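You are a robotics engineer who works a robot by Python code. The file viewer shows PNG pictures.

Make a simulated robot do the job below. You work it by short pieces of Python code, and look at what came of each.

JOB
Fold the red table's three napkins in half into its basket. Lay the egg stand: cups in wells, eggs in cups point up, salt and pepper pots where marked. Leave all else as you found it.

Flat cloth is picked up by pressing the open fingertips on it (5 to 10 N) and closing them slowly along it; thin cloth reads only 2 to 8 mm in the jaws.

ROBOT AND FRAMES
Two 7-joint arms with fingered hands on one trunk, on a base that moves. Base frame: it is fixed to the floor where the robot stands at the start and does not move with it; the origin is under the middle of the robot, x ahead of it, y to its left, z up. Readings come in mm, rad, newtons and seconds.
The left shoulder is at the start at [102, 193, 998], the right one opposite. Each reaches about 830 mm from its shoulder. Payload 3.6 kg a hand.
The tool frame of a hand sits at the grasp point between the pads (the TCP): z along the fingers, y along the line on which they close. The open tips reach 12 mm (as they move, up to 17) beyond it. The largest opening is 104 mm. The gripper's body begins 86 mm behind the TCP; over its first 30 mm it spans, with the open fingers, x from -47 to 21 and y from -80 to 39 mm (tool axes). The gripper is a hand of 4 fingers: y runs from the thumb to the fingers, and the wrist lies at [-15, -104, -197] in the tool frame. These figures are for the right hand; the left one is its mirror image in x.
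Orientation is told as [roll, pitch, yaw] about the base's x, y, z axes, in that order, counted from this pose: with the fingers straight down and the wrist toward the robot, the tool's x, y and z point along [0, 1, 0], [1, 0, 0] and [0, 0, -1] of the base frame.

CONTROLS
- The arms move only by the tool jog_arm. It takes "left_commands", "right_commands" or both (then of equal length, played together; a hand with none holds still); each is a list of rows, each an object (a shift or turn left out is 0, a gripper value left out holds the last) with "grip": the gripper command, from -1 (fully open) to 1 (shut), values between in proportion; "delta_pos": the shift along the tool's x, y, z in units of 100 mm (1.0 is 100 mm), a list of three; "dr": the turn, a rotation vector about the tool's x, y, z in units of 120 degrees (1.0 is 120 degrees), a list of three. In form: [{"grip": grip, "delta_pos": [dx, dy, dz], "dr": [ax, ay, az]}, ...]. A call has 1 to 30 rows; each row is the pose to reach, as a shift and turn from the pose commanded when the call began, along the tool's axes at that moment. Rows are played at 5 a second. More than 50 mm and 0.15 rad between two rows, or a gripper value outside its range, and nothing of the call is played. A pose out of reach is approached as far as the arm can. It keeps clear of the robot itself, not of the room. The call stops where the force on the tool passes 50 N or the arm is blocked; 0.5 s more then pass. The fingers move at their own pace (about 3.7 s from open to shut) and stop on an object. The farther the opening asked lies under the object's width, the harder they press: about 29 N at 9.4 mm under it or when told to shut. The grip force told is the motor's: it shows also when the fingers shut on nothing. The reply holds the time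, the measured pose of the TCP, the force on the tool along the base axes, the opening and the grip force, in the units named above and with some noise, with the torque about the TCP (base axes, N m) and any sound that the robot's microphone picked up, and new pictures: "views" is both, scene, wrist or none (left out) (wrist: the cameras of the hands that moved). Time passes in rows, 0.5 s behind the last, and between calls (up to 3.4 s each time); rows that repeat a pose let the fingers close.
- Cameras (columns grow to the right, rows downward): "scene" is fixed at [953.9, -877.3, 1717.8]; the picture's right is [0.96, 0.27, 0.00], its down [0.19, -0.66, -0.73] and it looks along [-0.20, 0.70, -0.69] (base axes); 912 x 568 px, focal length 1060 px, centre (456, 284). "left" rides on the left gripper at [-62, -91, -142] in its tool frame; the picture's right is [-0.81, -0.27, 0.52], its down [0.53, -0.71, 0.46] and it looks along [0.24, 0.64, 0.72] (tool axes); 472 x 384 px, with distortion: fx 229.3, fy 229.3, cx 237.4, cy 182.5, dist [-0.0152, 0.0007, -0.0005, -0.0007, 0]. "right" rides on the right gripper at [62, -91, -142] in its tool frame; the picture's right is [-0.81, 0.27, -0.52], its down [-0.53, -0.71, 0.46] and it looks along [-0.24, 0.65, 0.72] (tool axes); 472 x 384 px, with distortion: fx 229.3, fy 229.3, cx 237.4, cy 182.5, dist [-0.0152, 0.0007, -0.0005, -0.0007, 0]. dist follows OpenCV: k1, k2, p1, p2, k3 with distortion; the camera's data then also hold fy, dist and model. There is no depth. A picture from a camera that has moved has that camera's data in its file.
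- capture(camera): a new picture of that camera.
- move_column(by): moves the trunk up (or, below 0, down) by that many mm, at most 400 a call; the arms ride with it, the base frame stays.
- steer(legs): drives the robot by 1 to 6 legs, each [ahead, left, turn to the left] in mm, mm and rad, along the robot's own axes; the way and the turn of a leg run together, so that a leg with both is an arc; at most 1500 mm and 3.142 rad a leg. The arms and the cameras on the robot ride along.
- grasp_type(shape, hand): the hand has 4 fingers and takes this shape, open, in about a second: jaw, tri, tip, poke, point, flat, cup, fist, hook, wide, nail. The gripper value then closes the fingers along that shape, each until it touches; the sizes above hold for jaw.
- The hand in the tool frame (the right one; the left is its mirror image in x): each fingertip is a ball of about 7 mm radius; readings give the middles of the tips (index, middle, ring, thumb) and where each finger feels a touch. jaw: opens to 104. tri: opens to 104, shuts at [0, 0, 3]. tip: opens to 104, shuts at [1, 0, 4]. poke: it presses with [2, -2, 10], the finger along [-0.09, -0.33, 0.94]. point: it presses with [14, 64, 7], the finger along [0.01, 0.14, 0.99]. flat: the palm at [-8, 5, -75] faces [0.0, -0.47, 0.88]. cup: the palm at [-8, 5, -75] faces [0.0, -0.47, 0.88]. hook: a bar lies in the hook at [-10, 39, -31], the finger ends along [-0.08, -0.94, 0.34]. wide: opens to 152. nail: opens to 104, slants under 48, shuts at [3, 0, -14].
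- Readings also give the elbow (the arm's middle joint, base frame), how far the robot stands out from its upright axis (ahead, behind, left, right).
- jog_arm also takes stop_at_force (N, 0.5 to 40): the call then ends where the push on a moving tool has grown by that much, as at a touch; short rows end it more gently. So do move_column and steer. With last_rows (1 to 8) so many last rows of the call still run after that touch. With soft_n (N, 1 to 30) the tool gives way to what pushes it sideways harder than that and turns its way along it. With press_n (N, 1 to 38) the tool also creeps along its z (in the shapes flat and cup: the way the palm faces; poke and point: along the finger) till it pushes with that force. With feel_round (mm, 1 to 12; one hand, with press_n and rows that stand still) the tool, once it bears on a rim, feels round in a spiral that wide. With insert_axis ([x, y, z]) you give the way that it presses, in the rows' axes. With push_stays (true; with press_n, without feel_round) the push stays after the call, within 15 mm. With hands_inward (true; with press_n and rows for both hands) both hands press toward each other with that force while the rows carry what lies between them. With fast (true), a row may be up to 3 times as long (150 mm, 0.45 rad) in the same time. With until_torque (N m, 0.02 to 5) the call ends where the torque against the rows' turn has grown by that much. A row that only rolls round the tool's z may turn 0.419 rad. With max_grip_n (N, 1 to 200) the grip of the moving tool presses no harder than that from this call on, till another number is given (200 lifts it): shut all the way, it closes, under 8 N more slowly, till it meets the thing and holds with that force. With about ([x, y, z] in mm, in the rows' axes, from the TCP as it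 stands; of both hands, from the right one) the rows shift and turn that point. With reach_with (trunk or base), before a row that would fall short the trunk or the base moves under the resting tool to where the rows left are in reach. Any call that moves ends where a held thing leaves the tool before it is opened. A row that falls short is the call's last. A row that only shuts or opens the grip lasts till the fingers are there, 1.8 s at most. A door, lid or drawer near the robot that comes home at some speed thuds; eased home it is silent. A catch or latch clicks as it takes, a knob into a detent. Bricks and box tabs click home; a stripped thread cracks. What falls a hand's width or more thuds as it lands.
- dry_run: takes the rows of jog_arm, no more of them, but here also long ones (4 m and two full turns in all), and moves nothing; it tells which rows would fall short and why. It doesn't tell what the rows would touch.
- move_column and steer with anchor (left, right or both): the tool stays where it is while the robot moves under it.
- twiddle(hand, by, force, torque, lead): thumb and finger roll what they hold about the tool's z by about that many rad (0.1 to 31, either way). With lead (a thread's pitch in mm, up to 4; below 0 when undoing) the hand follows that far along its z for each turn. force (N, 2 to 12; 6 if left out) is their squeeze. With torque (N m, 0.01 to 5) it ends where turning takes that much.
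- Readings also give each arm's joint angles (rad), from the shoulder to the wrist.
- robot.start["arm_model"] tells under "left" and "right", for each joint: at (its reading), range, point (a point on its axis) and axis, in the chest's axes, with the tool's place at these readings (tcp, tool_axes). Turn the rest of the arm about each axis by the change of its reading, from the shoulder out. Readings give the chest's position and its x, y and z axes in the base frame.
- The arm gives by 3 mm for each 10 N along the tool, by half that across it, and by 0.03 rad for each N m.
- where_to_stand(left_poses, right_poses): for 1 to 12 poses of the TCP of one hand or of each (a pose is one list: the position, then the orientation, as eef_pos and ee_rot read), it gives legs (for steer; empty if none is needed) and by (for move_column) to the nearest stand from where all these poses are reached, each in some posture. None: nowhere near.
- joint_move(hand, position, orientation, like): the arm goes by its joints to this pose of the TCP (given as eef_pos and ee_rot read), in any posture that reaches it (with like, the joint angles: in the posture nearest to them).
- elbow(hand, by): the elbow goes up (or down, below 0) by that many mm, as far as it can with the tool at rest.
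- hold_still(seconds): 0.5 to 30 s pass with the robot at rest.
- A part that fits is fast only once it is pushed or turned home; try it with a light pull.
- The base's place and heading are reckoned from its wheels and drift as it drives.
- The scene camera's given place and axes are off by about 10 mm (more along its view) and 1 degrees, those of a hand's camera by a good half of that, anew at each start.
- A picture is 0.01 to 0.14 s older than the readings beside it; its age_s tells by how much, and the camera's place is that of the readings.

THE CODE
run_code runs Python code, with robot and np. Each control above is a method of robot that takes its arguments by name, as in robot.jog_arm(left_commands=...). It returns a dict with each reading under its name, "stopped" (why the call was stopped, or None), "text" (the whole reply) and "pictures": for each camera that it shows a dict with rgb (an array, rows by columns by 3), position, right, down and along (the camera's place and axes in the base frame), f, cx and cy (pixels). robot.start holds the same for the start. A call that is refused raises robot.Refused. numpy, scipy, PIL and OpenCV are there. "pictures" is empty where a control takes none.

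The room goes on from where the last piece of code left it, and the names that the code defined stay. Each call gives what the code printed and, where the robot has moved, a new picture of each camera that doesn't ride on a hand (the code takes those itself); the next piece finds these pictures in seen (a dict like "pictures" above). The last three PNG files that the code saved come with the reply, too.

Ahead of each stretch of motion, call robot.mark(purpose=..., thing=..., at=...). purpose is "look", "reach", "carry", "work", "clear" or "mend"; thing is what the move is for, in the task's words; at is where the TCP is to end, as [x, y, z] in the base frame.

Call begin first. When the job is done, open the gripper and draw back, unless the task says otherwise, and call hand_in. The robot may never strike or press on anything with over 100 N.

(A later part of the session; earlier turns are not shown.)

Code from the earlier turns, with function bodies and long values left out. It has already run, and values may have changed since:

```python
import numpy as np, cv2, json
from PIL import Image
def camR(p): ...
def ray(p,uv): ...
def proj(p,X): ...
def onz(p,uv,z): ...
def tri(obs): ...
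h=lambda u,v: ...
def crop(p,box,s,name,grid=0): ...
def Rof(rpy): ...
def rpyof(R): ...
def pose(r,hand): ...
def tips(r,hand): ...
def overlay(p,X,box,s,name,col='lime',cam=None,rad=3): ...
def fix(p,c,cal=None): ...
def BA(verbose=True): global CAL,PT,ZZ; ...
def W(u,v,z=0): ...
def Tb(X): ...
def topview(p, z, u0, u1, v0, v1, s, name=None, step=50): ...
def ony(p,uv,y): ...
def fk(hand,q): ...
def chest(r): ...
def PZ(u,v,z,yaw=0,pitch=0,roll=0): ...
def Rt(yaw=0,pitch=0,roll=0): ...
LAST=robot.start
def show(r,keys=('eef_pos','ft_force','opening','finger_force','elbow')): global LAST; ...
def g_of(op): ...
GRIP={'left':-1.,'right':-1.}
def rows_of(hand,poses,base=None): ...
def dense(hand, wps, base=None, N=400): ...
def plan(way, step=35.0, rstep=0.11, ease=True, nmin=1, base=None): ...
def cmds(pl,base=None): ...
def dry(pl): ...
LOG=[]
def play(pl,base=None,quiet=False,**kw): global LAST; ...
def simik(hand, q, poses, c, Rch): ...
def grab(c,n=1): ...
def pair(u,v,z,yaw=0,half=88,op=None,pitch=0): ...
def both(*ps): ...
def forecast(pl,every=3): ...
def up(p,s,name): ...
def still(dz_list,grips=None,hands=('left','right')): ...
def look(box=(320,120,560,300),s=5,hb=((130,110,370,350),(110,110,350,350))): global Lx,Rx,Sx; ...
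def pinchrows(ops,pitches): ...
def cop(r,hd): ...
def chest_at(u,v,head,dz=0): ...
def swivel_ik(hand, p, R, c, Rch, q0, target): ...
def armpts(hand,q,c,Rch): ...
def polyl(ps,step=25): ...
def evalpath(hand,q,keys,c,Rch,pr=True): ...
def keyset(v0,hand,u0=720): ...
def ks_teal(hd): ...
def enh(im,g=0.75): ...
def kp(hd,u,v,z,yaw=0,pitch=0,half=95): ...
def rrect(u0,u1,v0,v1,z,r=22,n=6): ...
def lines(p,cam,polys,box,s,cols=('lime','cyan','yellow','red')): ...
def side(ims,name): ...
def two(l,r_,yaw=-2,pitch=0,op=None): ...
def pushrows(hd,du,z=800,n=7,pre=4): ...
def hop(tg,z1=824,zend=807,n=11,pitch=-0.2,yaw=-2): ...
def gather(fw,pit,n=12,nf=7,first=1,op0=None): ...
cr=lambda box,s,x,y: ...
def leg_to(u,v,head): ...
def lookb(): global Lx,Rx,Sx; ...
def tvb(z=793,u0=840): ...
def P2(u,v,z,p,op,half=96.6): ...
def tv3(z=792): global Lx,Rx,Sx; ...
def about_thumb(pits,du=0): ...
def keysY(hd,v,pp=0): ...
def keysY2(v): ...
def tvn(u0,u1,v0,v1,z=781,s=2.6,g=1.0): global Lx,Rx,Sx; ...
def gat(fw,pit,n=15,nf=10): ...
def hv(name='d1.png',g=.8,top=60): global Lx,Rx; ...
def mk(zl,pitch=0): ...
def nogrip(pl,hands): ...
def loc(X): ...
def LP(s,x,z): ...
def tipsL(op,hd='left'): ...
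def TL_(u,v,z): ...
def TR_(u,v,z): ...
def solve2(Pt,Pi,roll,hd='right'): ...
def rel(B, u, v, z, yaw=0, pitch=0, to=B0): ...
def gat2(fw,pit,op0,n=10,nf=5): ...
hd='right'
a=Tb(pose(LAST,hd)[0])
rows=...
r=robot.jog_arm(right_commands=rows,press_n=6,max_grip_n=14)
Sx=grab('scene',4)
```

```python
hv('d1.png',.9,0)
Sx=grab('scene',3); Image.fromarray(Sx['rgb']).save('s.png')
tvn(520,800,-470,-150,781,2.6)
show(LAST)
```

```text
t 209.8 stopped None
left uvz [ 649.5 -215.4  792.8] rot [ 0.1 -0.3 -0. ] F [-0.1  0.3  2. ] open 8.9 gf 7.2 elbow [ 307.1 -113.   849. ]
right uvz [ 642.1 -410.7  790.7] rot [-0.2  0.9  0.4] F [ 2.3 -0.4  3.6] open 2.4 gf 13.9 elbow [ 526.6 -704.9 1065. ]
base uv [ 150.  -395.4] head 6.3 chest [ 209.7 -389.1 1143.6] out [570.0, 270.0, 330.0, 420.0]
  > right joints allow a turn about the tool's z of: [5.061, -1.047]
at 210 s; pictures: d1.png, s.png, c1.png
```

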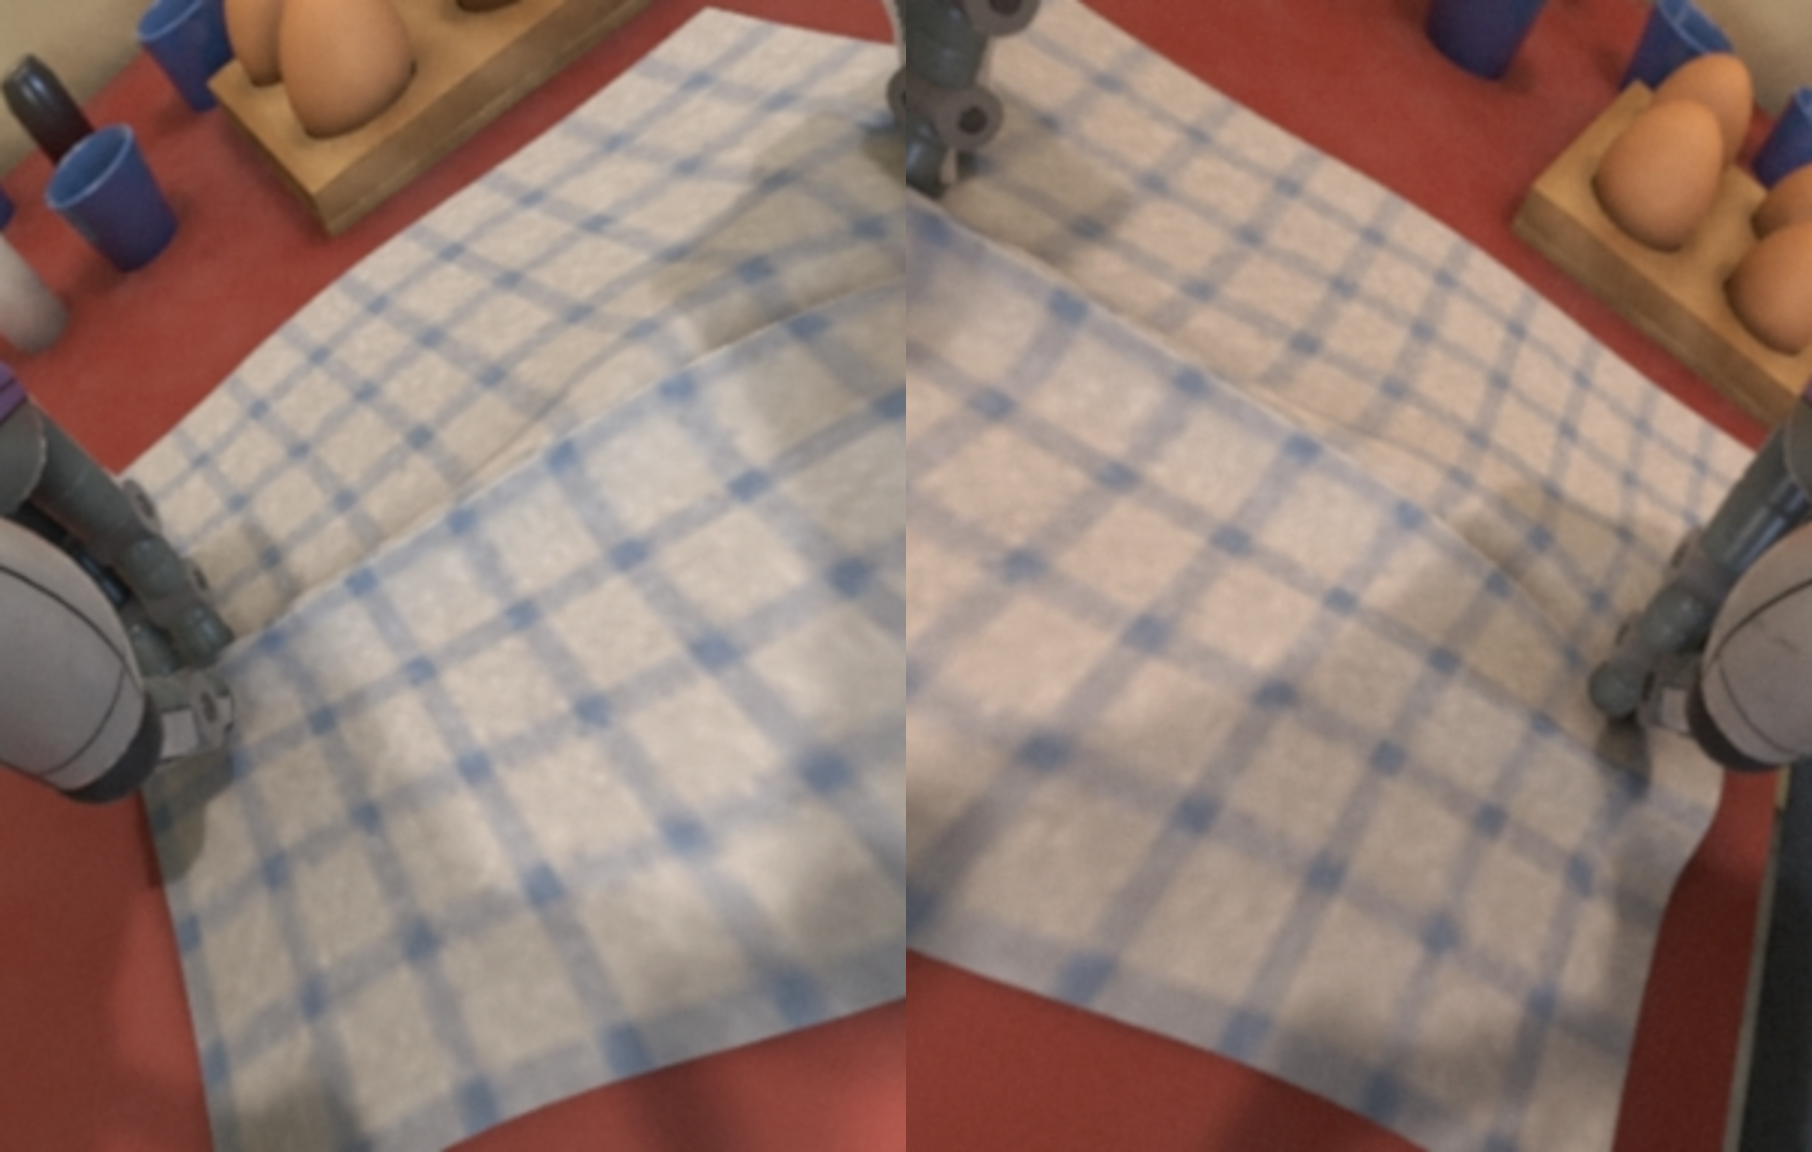

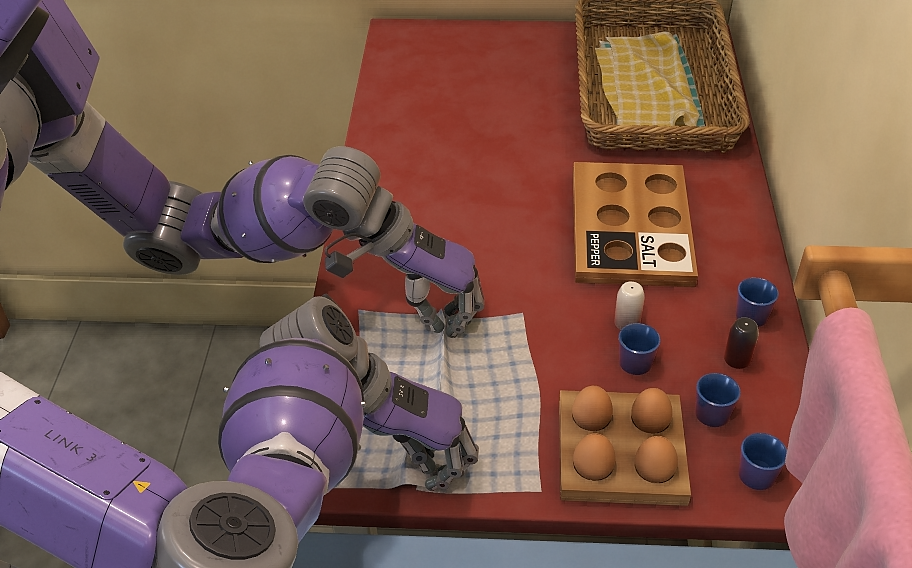

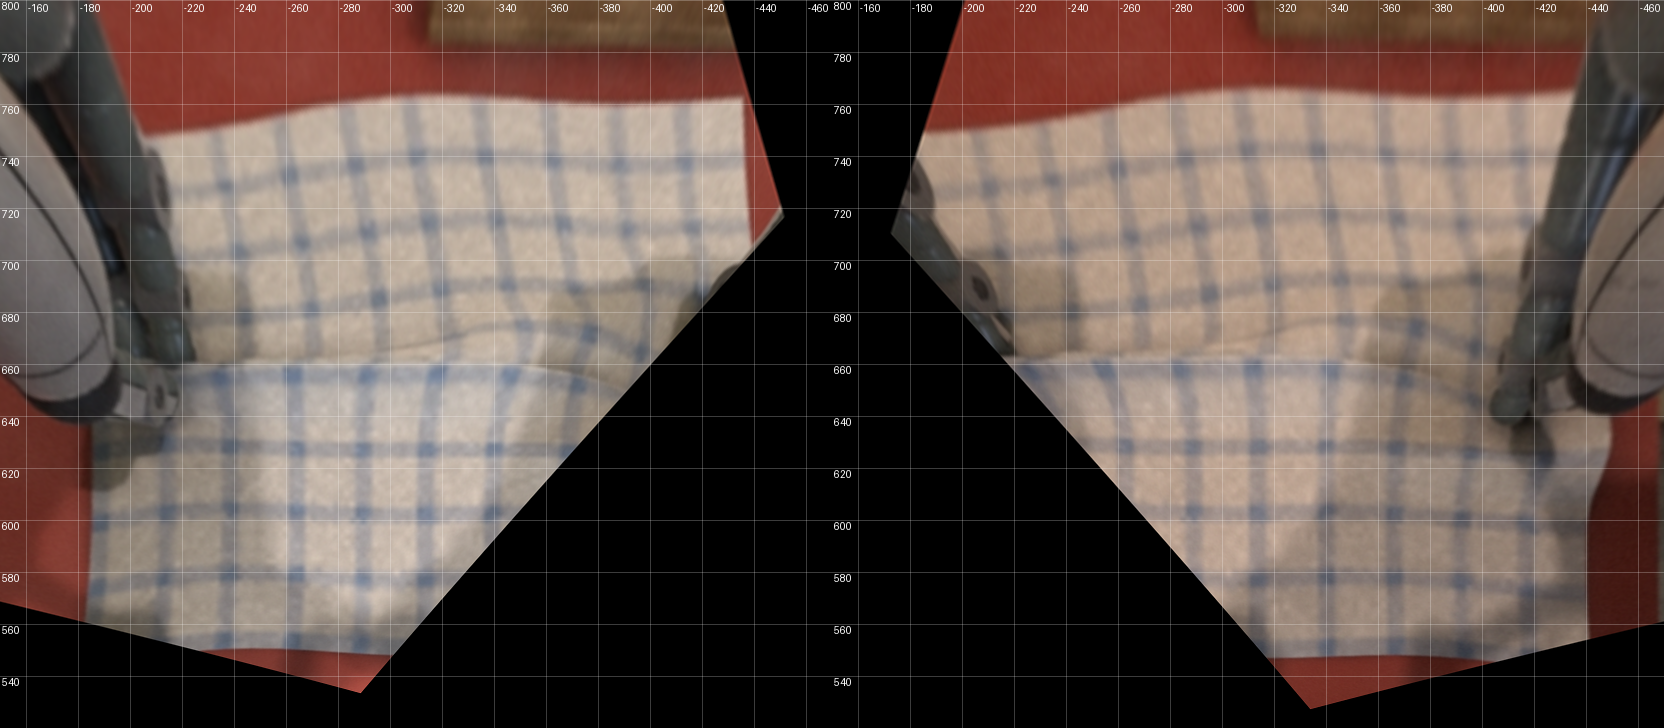

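```python
robot.mark(purpose='carry',thing='white napkin',at=W(649,-215,825).tolist())
pl=plan({'left':[(W(649.5,-216,826),Rt(0,0),None)],'right':[(W(644,-409,820),Rt(0,0),None)]},step=10)
pl=nogrip(pl,('left','right'))
r=play(pl)
hv('d1.png',.9,0)
Sx=grab('scene',3); enh(crop(Sx,(320,260,580,520),4,None),.9).save('s.png')
```

```text
t 210.8 stopped stopped in row 3 (right hand): the held thing left the tool; the commanded pose is now the measured one
left uvz [ 649.5 -215.5  813.5] rot [ 0.1 -0.3 -0. ] F [ 0.2 -0.  -0.2] open 8.6 gf 7.0 elbow [ 317.3 -113.4  853. ]
right uvz [ 642.6 -409.6  808.6] rot [-0.2  0.5  0.4] F [ 0.7 -0.5  0.3] open 1.9 gf 14.4 elbow [ 528.3 -706.3 1073.9]
base uv [ 150.  -395.4] head 6.3 chest [ 209.8 -389.1 1143.6] out [570.0, 270.0, 330.0, 420.0]
  > left joints allow a turn about the tool's z of: [3.665, -1.047]
  > right joints allow a turn about the tool's z of: [5.061, -1.047]
  > stopped in row 3 (right hand): the held thing left the tool; the commanded pose is now the measured one
at 211 s; pictures: scene, d1.png, s.png
```

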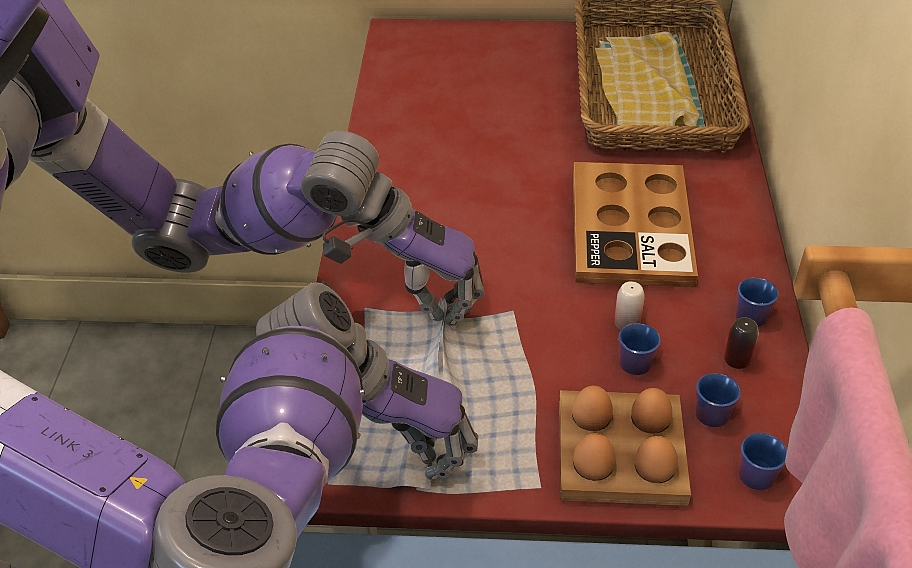

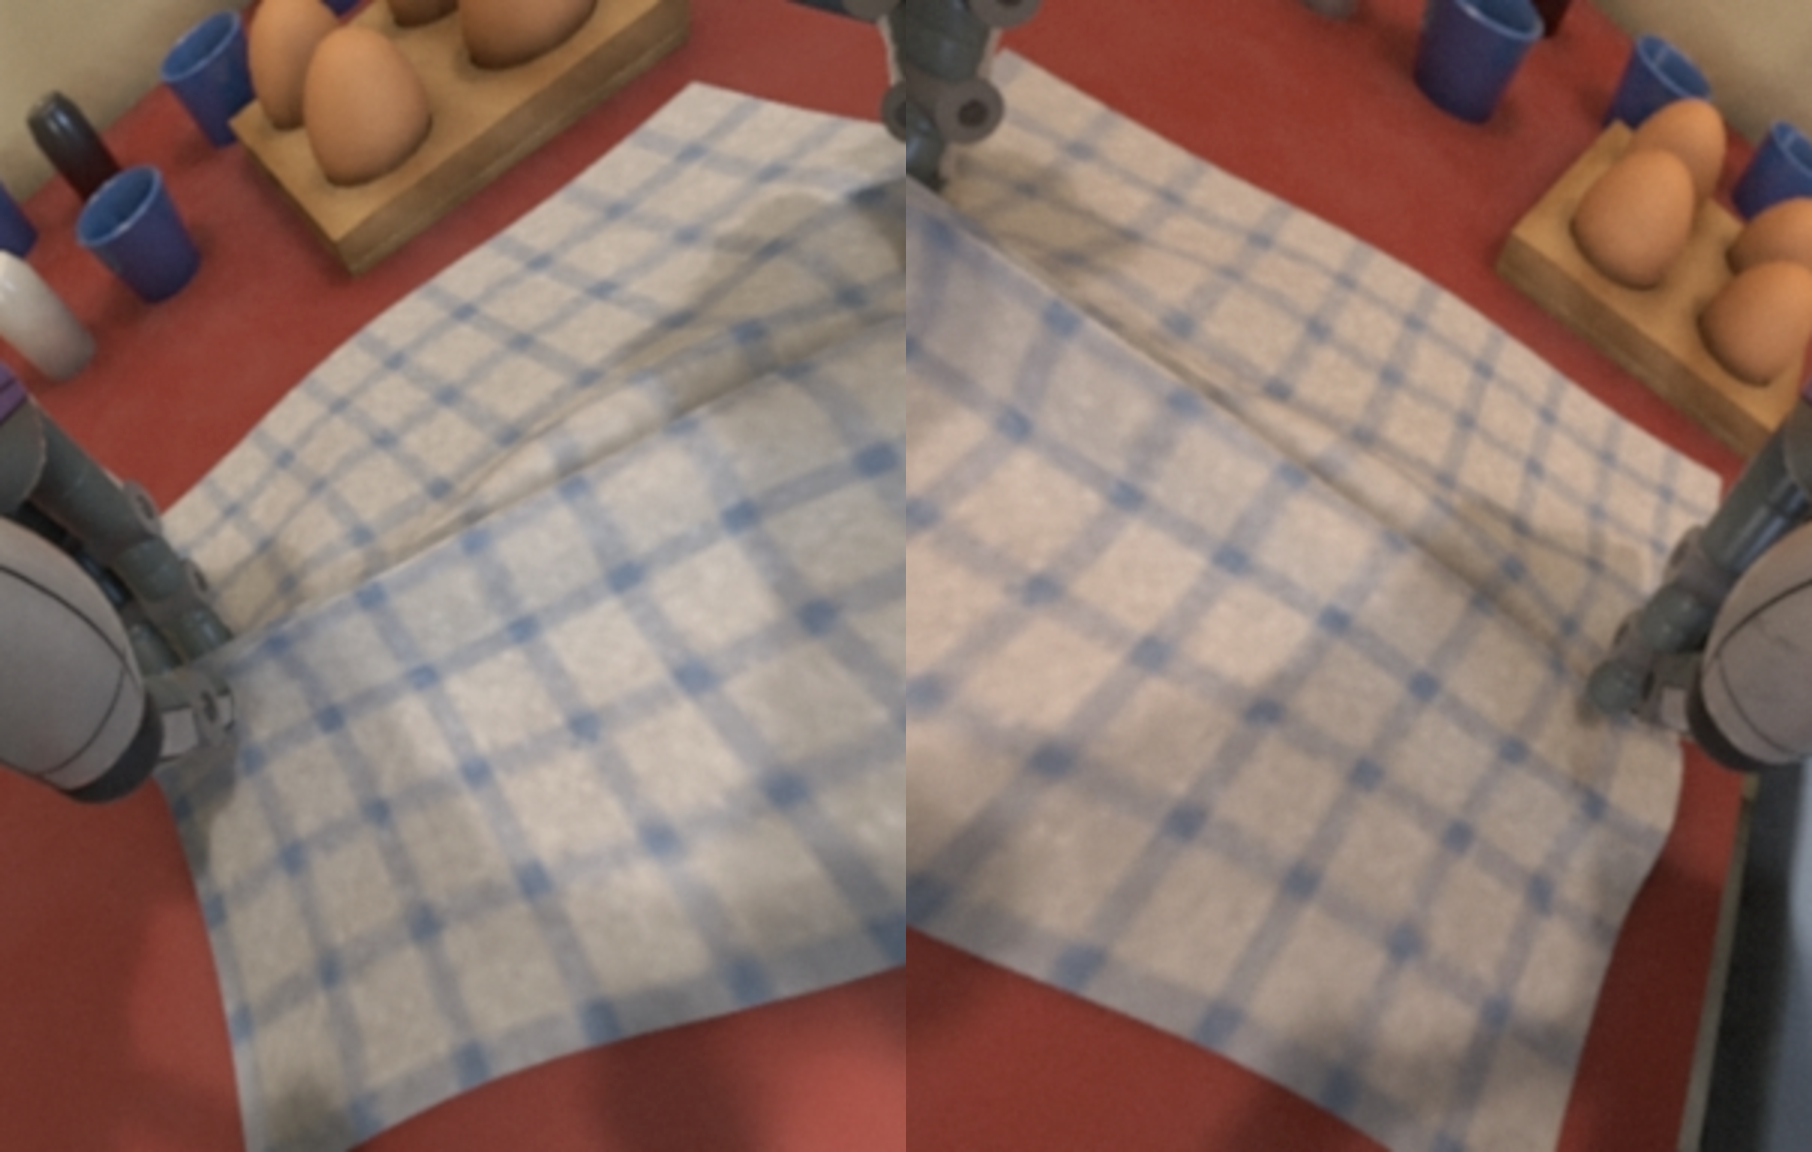

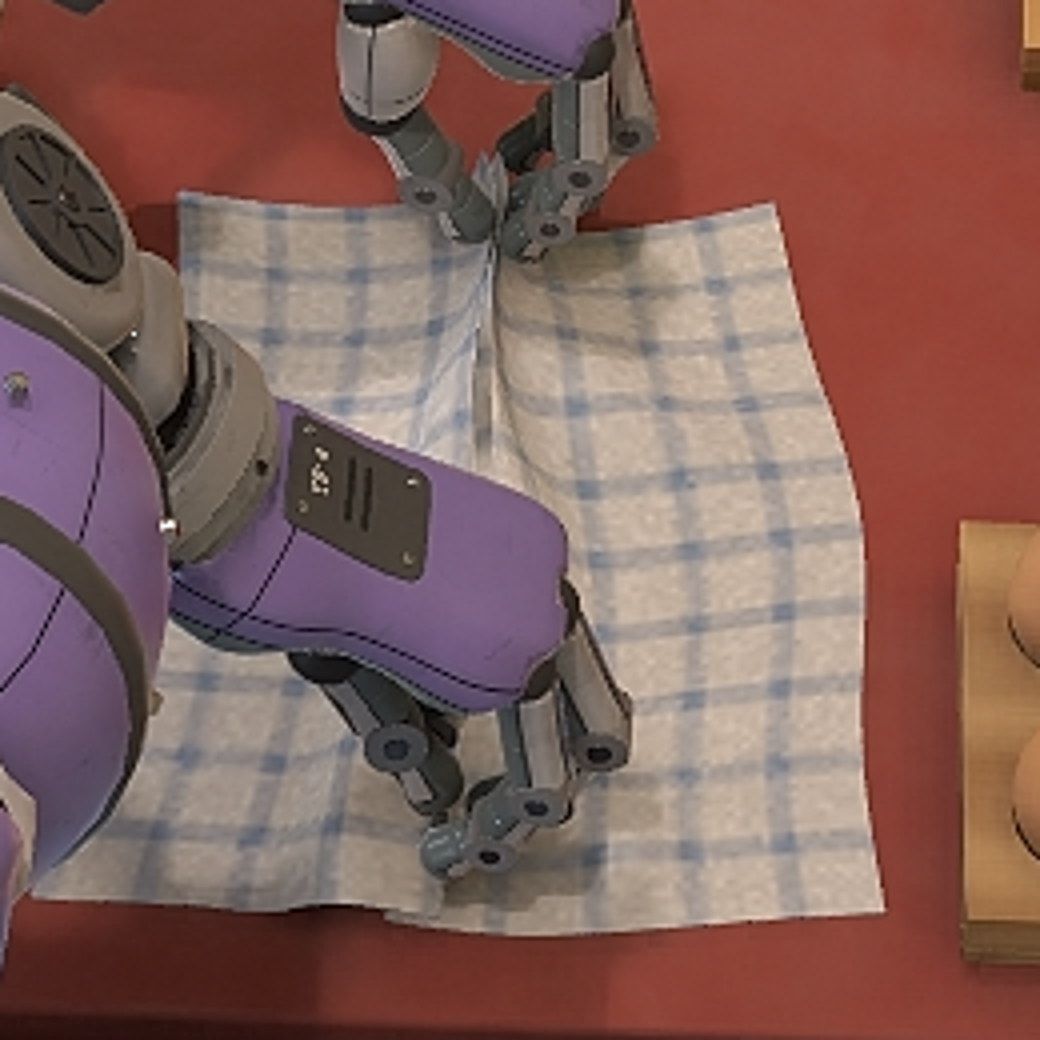

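```python
robot.mark(purpose='mend',thing='white napkin',at=W(646,-395,818).tolist())
pl=plan({'left':[(W(648,-205,868),Rt(0,0),None)],'right':[(W(644,-395,820),Rt(0,0),g_of(50))]},step=12)
pl=nogrip(pl,('left',))
print(len(pl['left']))
r=play(pl)
hv('d1.png',.9,0)
Sx=grab('scene',3); enh(crop(Sx,(320,260,580,520),4,None),.9).save('s.png')
```

```text
7
t 212.7 stopped None
left uvz [ 648.  -205.   868.4] rot [ 0.1  0.1 -0. ] F [ 0.1 -0.1 -0.2] open 8.6 gf 6.8 elbow [ 348.3 -108.6  869. ]
right uvz [ 643.9 -395.3  820.1] rot [-0.2 -0.   0.3] F [ 0.7 -0.5  0.7] open 46.4 gf 0.0 elbow [ 534.5 -693.4 1077. ]
base uv [ 150.  -395.4] head 6.3 chest [ 209.9 -389.2 1143.6] out [570.0, 270.0, 330.0, 400.0]
  > left joints allow a turn about the tool's z of: [3.84, -0.873]
  > right joints allow a turn about the tool's z of: [4.887, -1.222]
at 213 s; pictures: scene, d1.png, s.png
```

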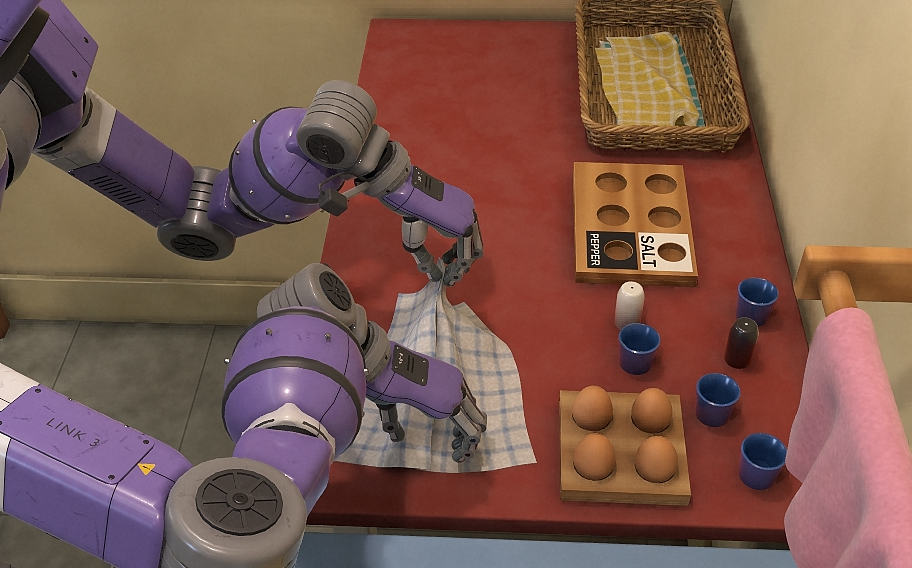

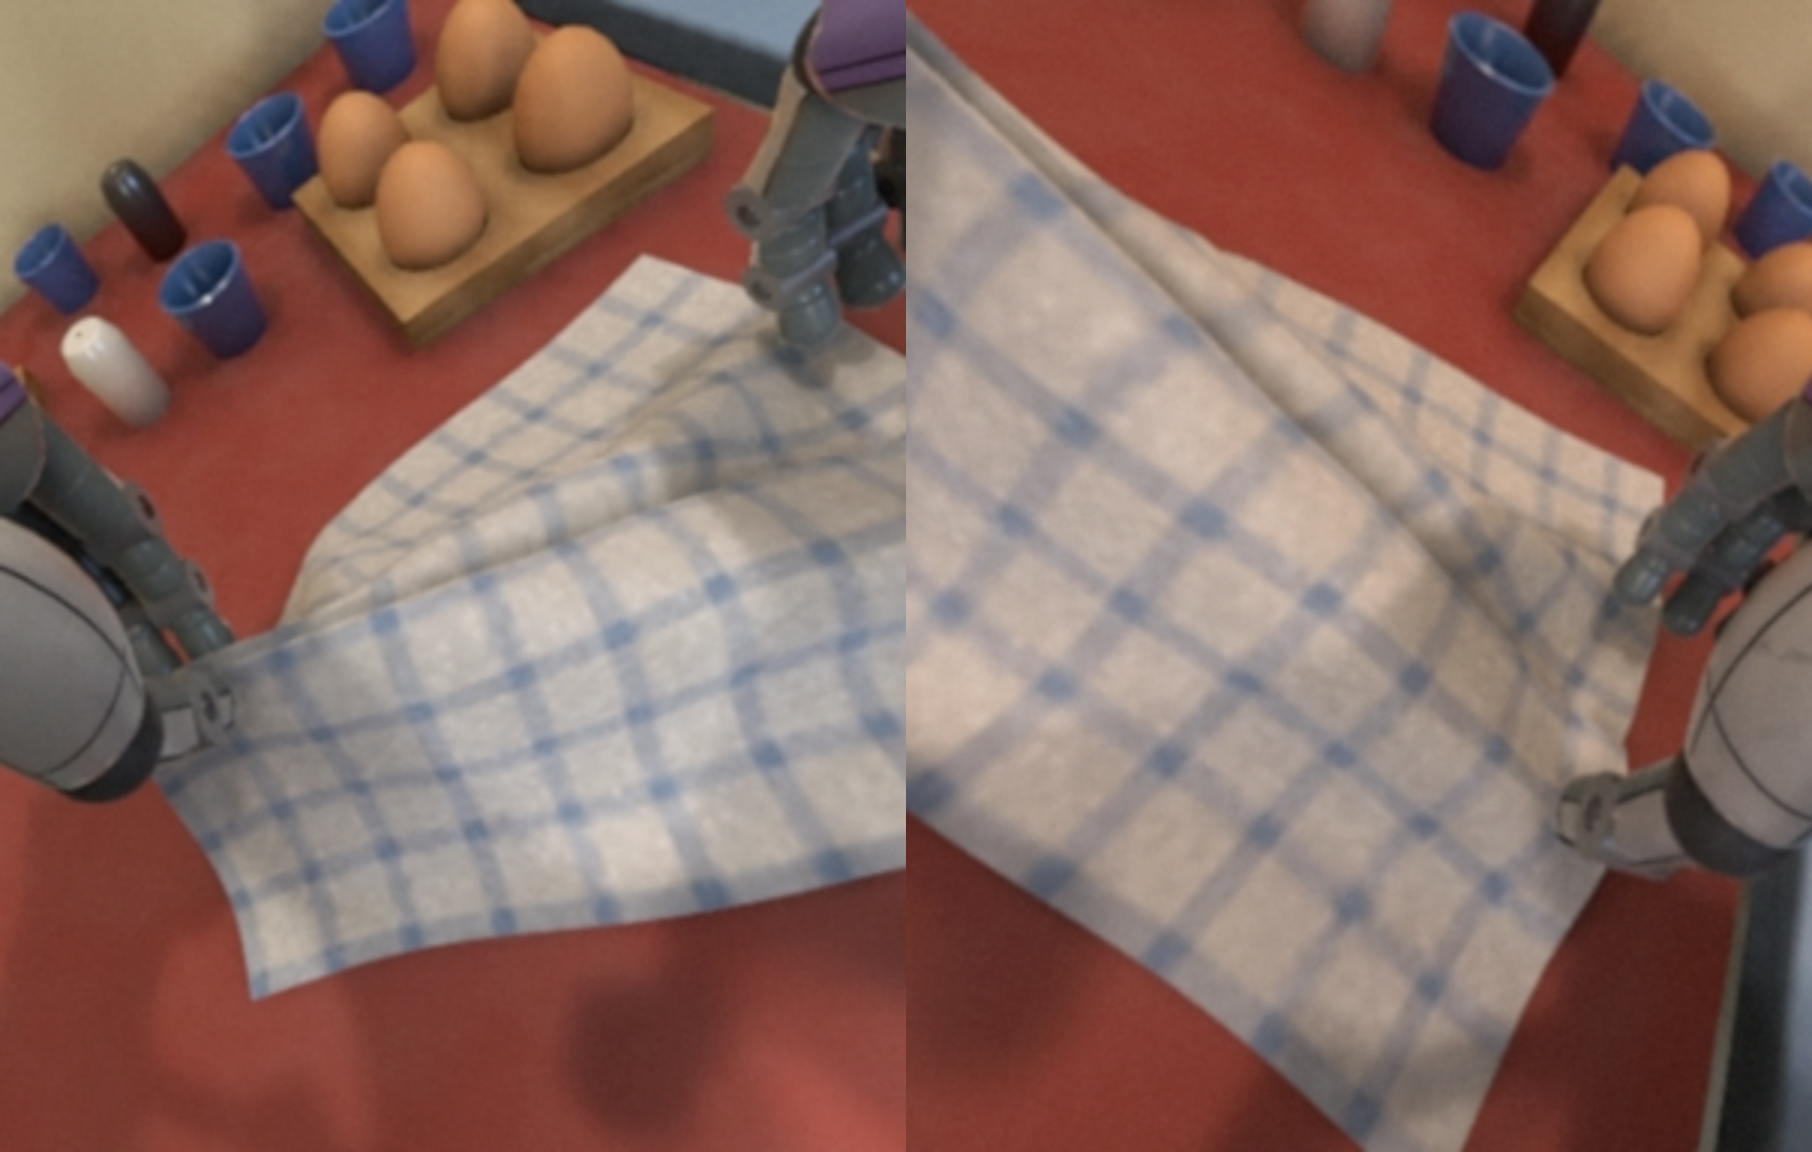

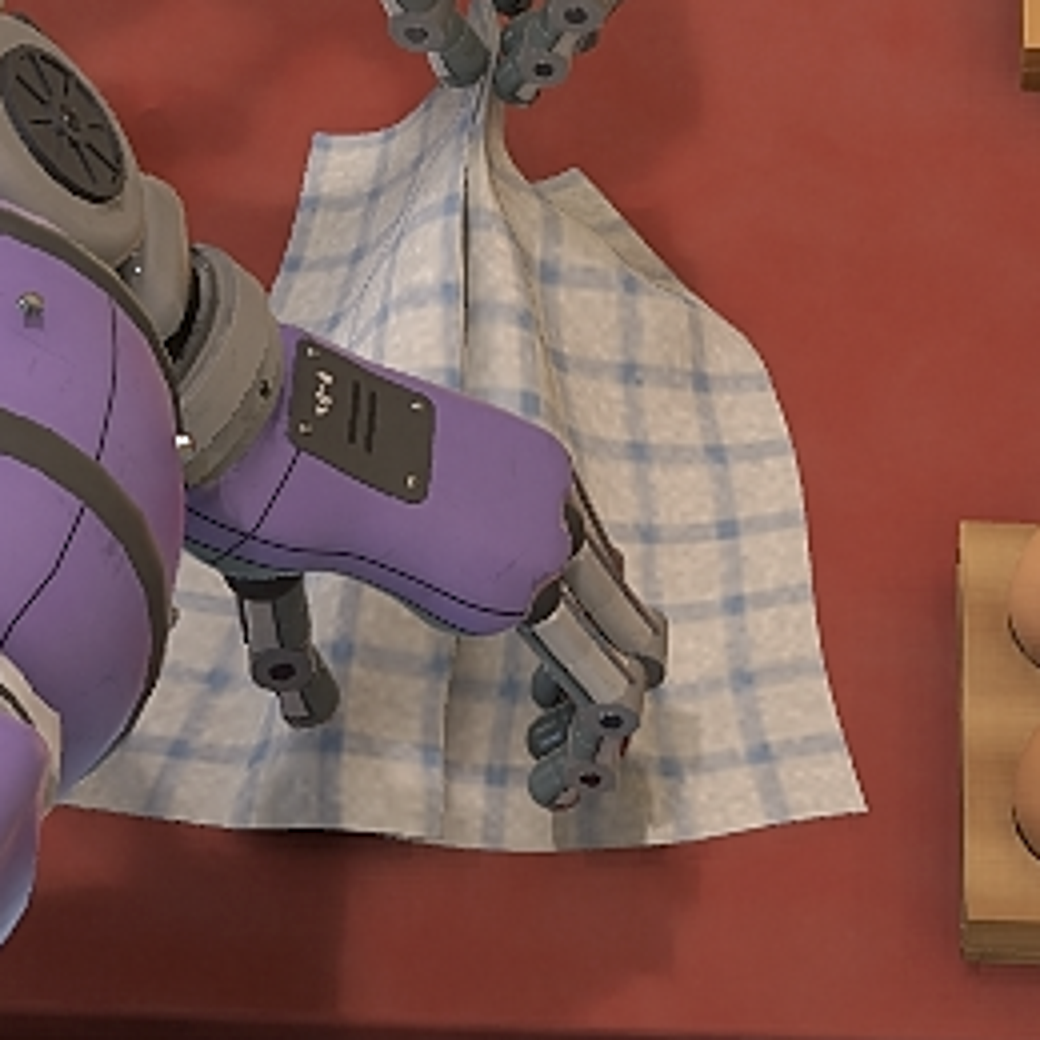

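```python
Lx=grab('left',5);Rx=grab('right',5);Sx=grab('scene',5)
bl=(300,70,472,240); br=(80,110,280,330)
enh(crop(Lx,bl,7,None),1.1).save('c1.png'); enh(crop(Rx,br,6,None),1.0).save('c2.png')
bs=(320,380,550,490); enh(crop(Sx,bs,8,None),1.0).save('c3.png')
```

```text
at 213 s; pictures: c1.png, c2.png, c3.png
```

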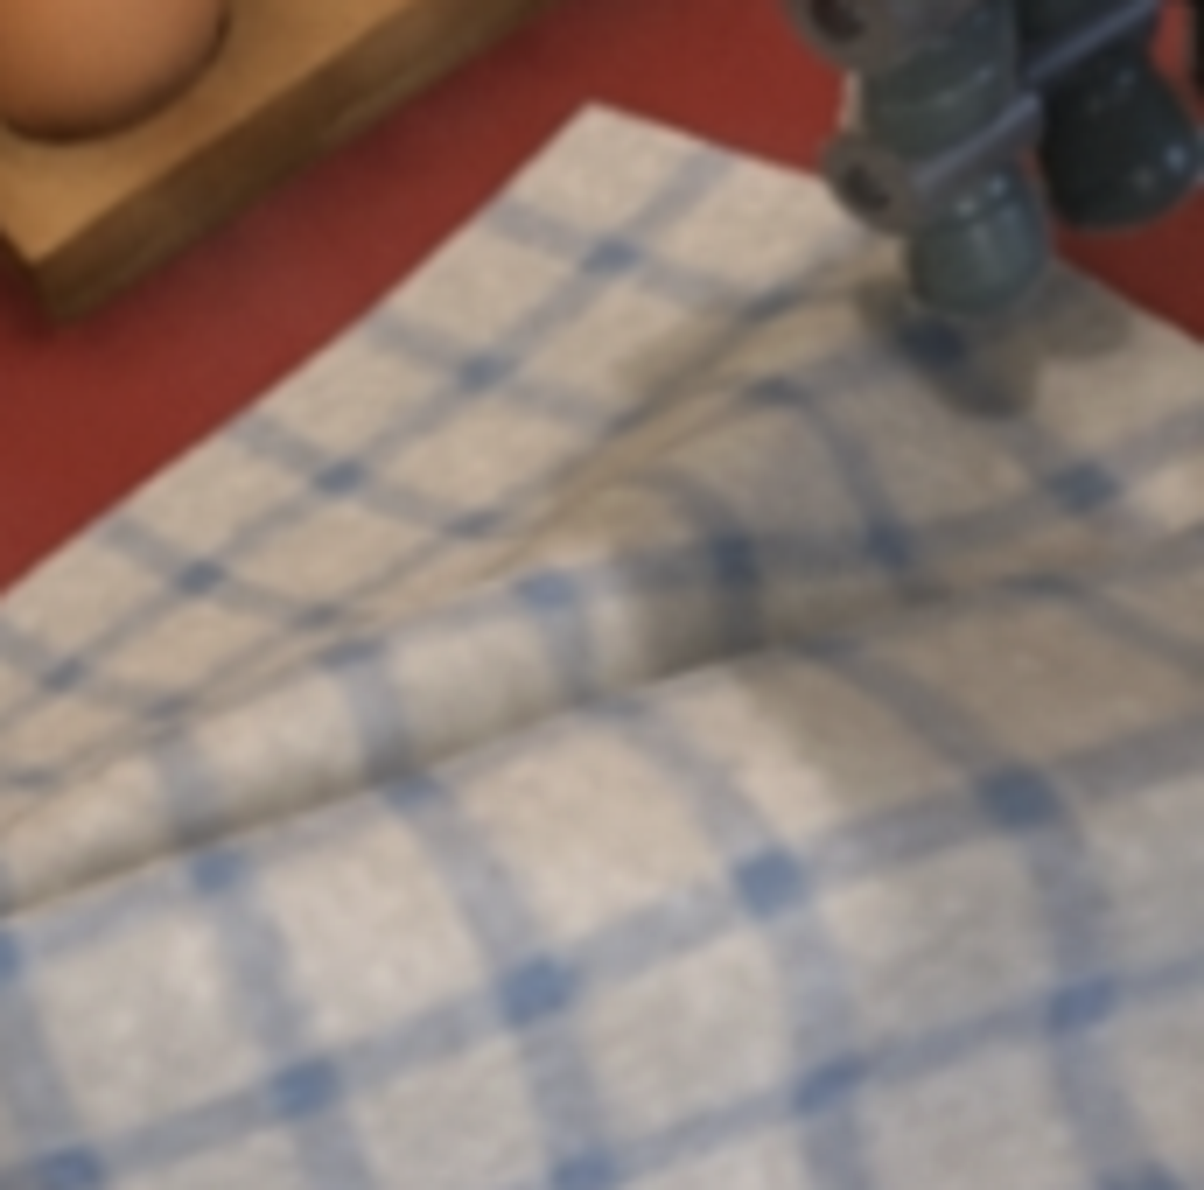

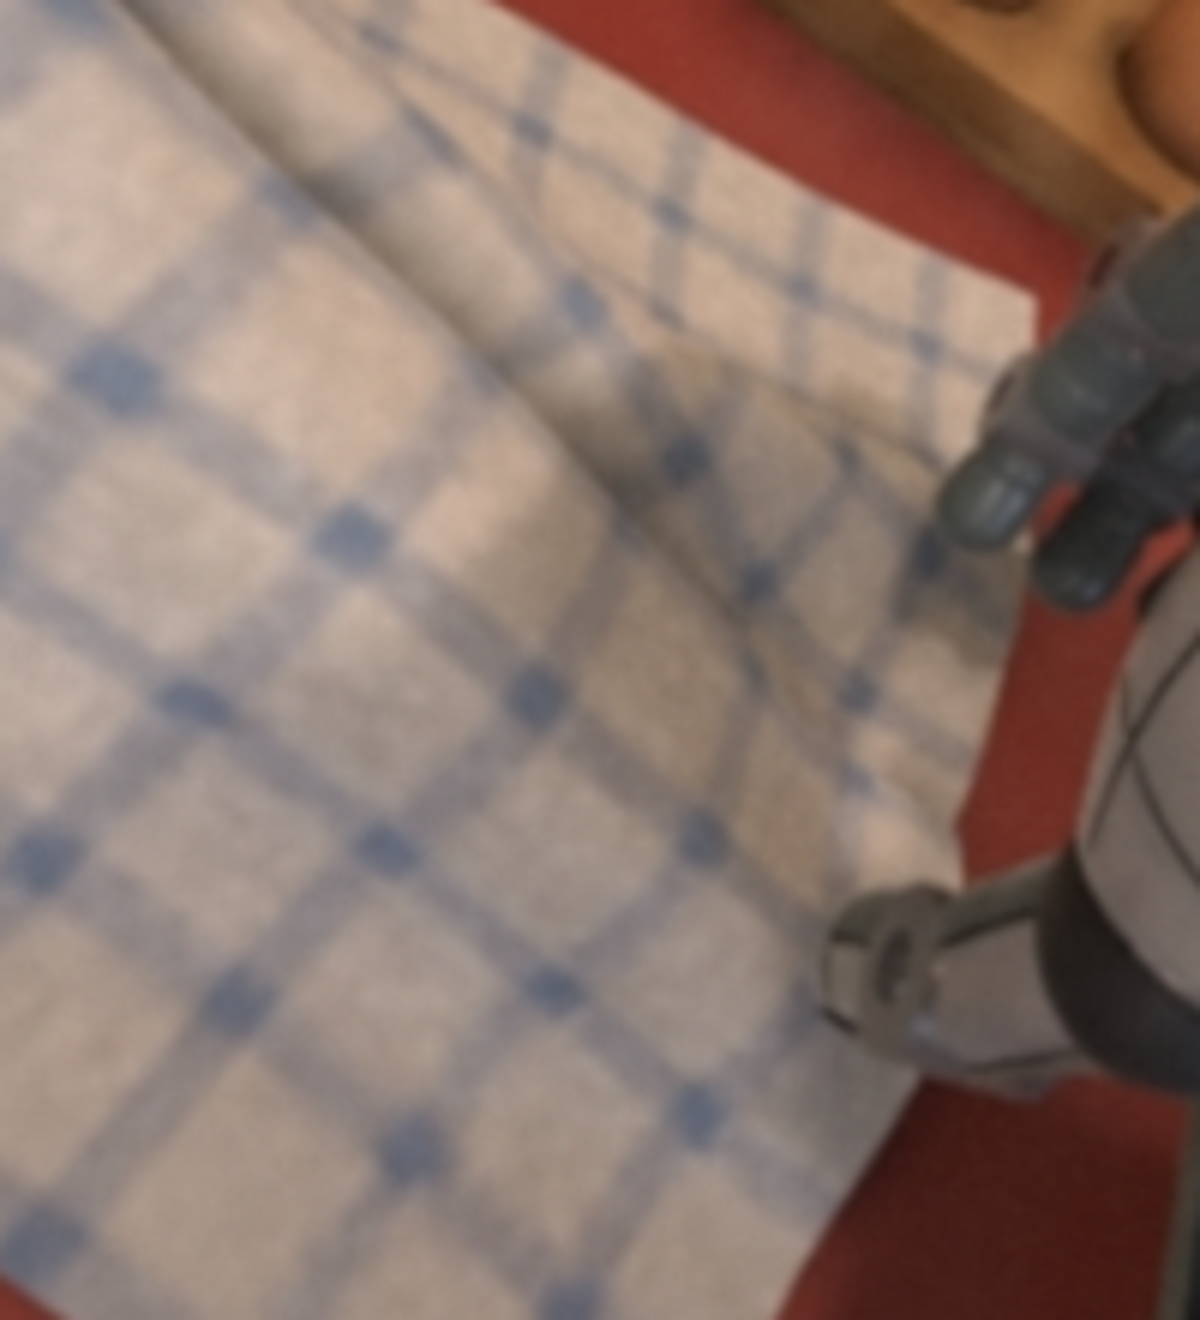

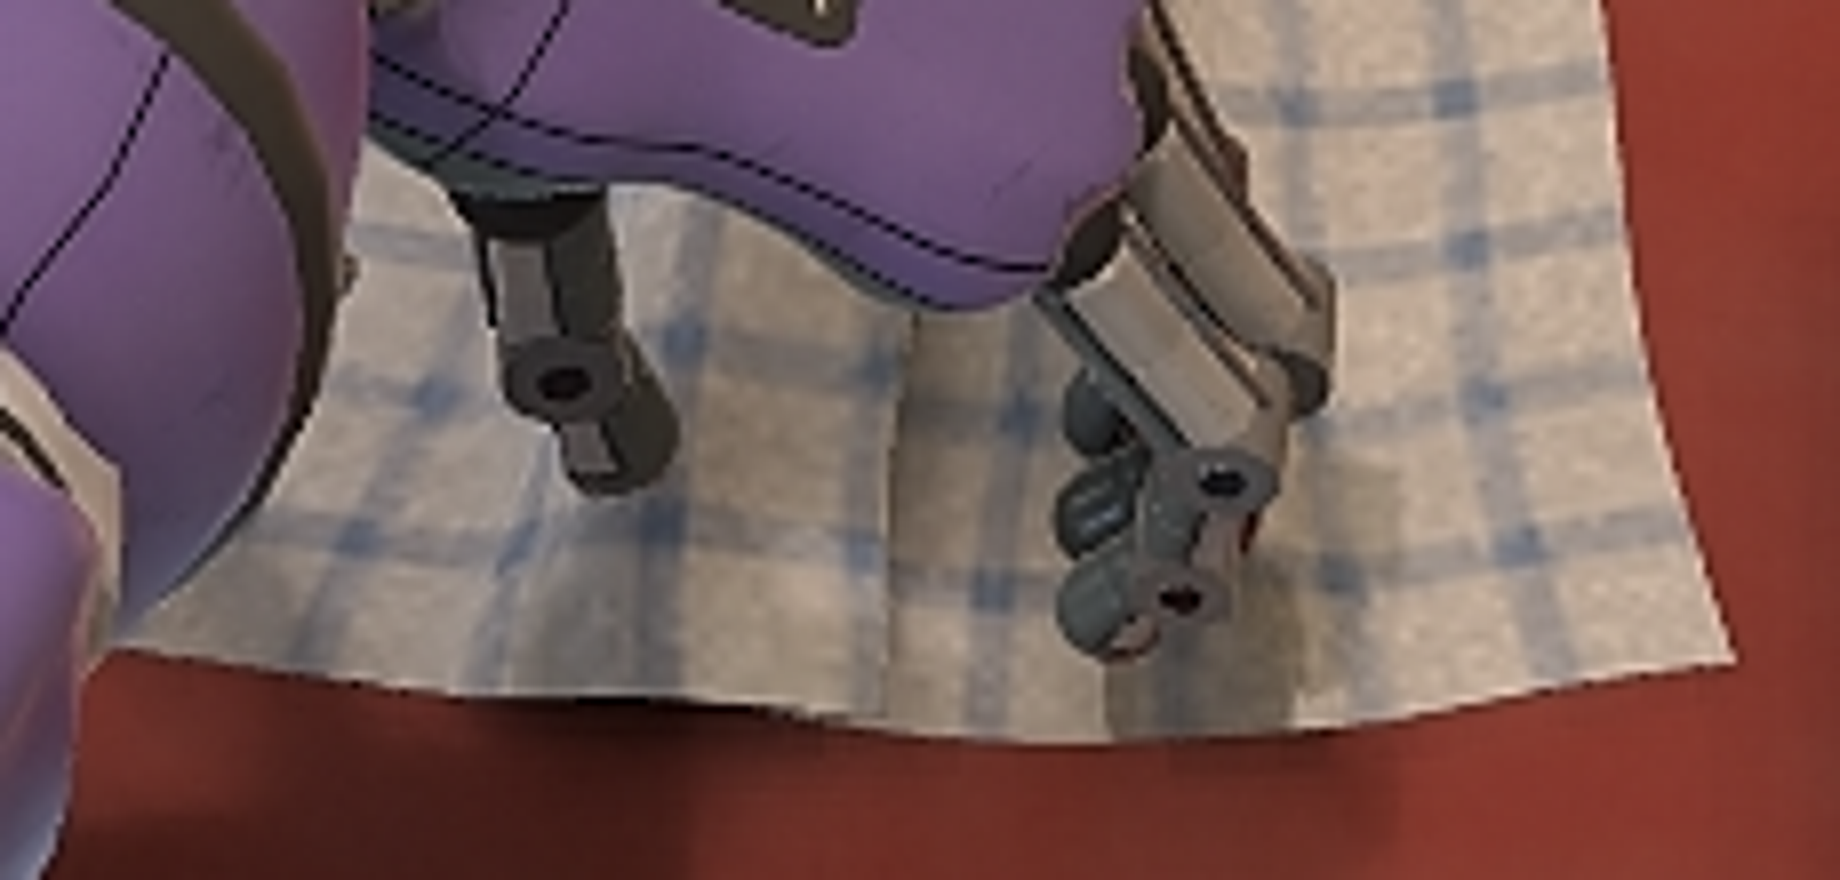

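```python
Lp={(9,0):(610,255),(9,1):(483,370),(9,2):(340,478),(9,3):(202,577),(9,4):(62,675),(7,0):(930,342),(7,1):(770,392),(6,0):(1085,487),(6,1):(888,545),(6,2):(735,555),(6,3):(545,590),(6,4):(350,655),(4,1):(1040,583),(4,2):(830,643),(4,3):(610,707),(4,4):(410,790),(3,2):(1018,798),(3,3):(768,880),(3,4):(535,990),(2,2):(1080,1002),(2,3):(825,1085),(8,2):(465,525)}
Rp={(9,0):(927,345),(9,1):(803,288),(9,2):(673,213),(9,3):(533,130),(9,4):(378,37),(7,0):(930,553),(7,1):(847,458),(6,0):(857,692),(6,1):(758,583),(6,2):(685,458),(6,3):(578,300),(6,4):(425,128),(4,0):(855,778),(4,1):(753,675),(4,2):(627,525),(4,3):(478,370),(4,4):(285,193),(3,1):(703,838),(3,2):(537,695),(3,3):(352,537),(3,4):(113,378),(2,1):(553,987),(2,2):(387,848),(2,3):(193,703),(2,0):(698,1117),(8,2):(667,313)}
Sp={(9,0):(1520,545),(9,1):(1485,395),(9,2):(1468,245),(9,3):(1455,98),(8,0):(1340,575),(6,0):(990,590),(6,1):(1020,412),(4,0):(862,550),(4,1):(878,368),(3,0):(660,525),(3,1):(688,338),(2,0):(515,550),(1,0):(355,537),(1,1):(433,397),(8,2):(1297,268)}
Lf,Rf,Sf=fix(Lx,'left'),fix(Rx,'right'),fix(Sx,'scene')
for k in sorted(set(Lp)|set(Rp)|set(Sp)):
    o=[]
    if k in Lp:o.append((Lf,cr(bl,7,*Lp[k])))
    if k in Rp:o.append((Rf,cr(br,6,*Rp[k])))
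    if k in Sp:o.append((Sf,cr(bs,8,*Sp[k])))
    if len(o)>1:
        X,e=tri(o);print(k,3+26*k[0],Tb(X).round(1),np.round(e,1))
    else: print(k,3+26*k[0],'on 783',Tb(onz(*o[0],783)).round(1))
print(Tb(tips(LAST,'right')).round(1))
```

```text
(1, 0) 29 on 783 [ 572.6 -384.   783. ]
(1, 1) 29 on 783 [ 580.7 -360.   783. ]
(2, 0) 55 [ 595.  -390.5  790. ] [0.4 0.4]
(2, 1) 55 on 783 [ 602.4 -369.4  783. ]
(2, 2) 55 [ 604.4 -342.8  795.8] [0.2 0.2]
(2, 3) 55 [ 607.  -317.3  801.7] [0.1 0.1]
(3, 0) 81 on 783 [ 613.7 -380.2  783. ]
(3, 1) 81 [ 617.1 -371.4  812. ] [1. 1.]
(3, 2) 81 [ 620.5 -347.1  813.5] [0.5 0.5]
(3, 3) 81 [ 622.2 -322.   822.3] [0.4 0.4]
(3, 4) 81 [ 621.1 -296.5  829.5] [0.3 0.3]
(4, 0) 107 [ 641.5 -392.6  795.1] [0.9 0.9]
(4, 1) 107 [ 642.3 -370.   804.6] [0.8 1.6 1.1]
(4, 2) 107 [ 644.6 -346.6  814.3] [0.6 0.6]
(4, 3) 107 [ 646.4 -322.6  824.2] [0.5 0.5]
(4, 4) 107 [ 643.1 -298.5  838.3] [0.6 0.6]
(6, 0) 159 [ 658.3 -391.3  785.3] [0.7 0.8 0.9]
(6, 1) 159 [ 661.  -368.2  793.7] [0.9 1.2 1.2]
(6, 2) 159 [ 663.1 -349.9  806.9] [0.3 0.3]
(6, 3) 159 [ 664.  -327.3  822.3] [0.4 0.4]
(6, 4) 159 [ 662.5 -303.6  835.6] [0.6 0.6]
(7, 0) 185 [ 685.9 -394.6  786.8] [0.6 0.6]
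(7, 1) 185 [ 687.3 -373.4  794.8] [0.5 0.5]
(8, 0) 211 on 783 [ 705.8 -384.5  783. ]
(8, 2) 211 [ 698.3 -337.5  788.6] [1.  1.3 0.5]
(9, 0) 237 [ 728.9 -380.7  784.3] [0.6 1.1 1.4]
(9, 1) 237 [ 723.7 -355.9  784.4] [0.7 1.  1.5]
(9, 2) 237 [ 721.  -330.2  784.7] [0.9 1.  1.4]
(9, 3) 237 [ 718.7 -304.5  785.4] [0.9 0.8 1.5]
(9, 4) 237 [ 715.8 -278.4  786.2] [0.2 0.2]
[[ 675.4 -389.1  816.6]
 [ 676.2 -406.4  815.6]
 [ 676.8 -423.2  819.2]
 [ 612.  -395.4  816.9]]
at 213 s; pictures: none, as the robot has not moved
```

```python
robot.mark(purpose='reach',thing='white napkin',at=W(651.3,-356,792).tolist())
pl=plan({'right':[(W(648,-380,833),Rt(0,0.3),g_of(32)),(W(651.3,-357,829),Rt(0,0.5),g_of(27)),(W(651.3,-356,812),Rt(0,0.5),g_of(27)),(W(651.3,-356,794.5),Rt(0,0.5),g_of(27))]},step=12)
dry(pl)
```

```text
dry: 9 rows every row is in reach
right fingertips at the last pose, as now bent (base frame): [[746.0, -180.0, 790.0], [750.0, -197.0, 790.0], [755.0, -213.0, 793.0], [686.0, -201.0, 792.0]]
at 213 s; pictures: scene
```

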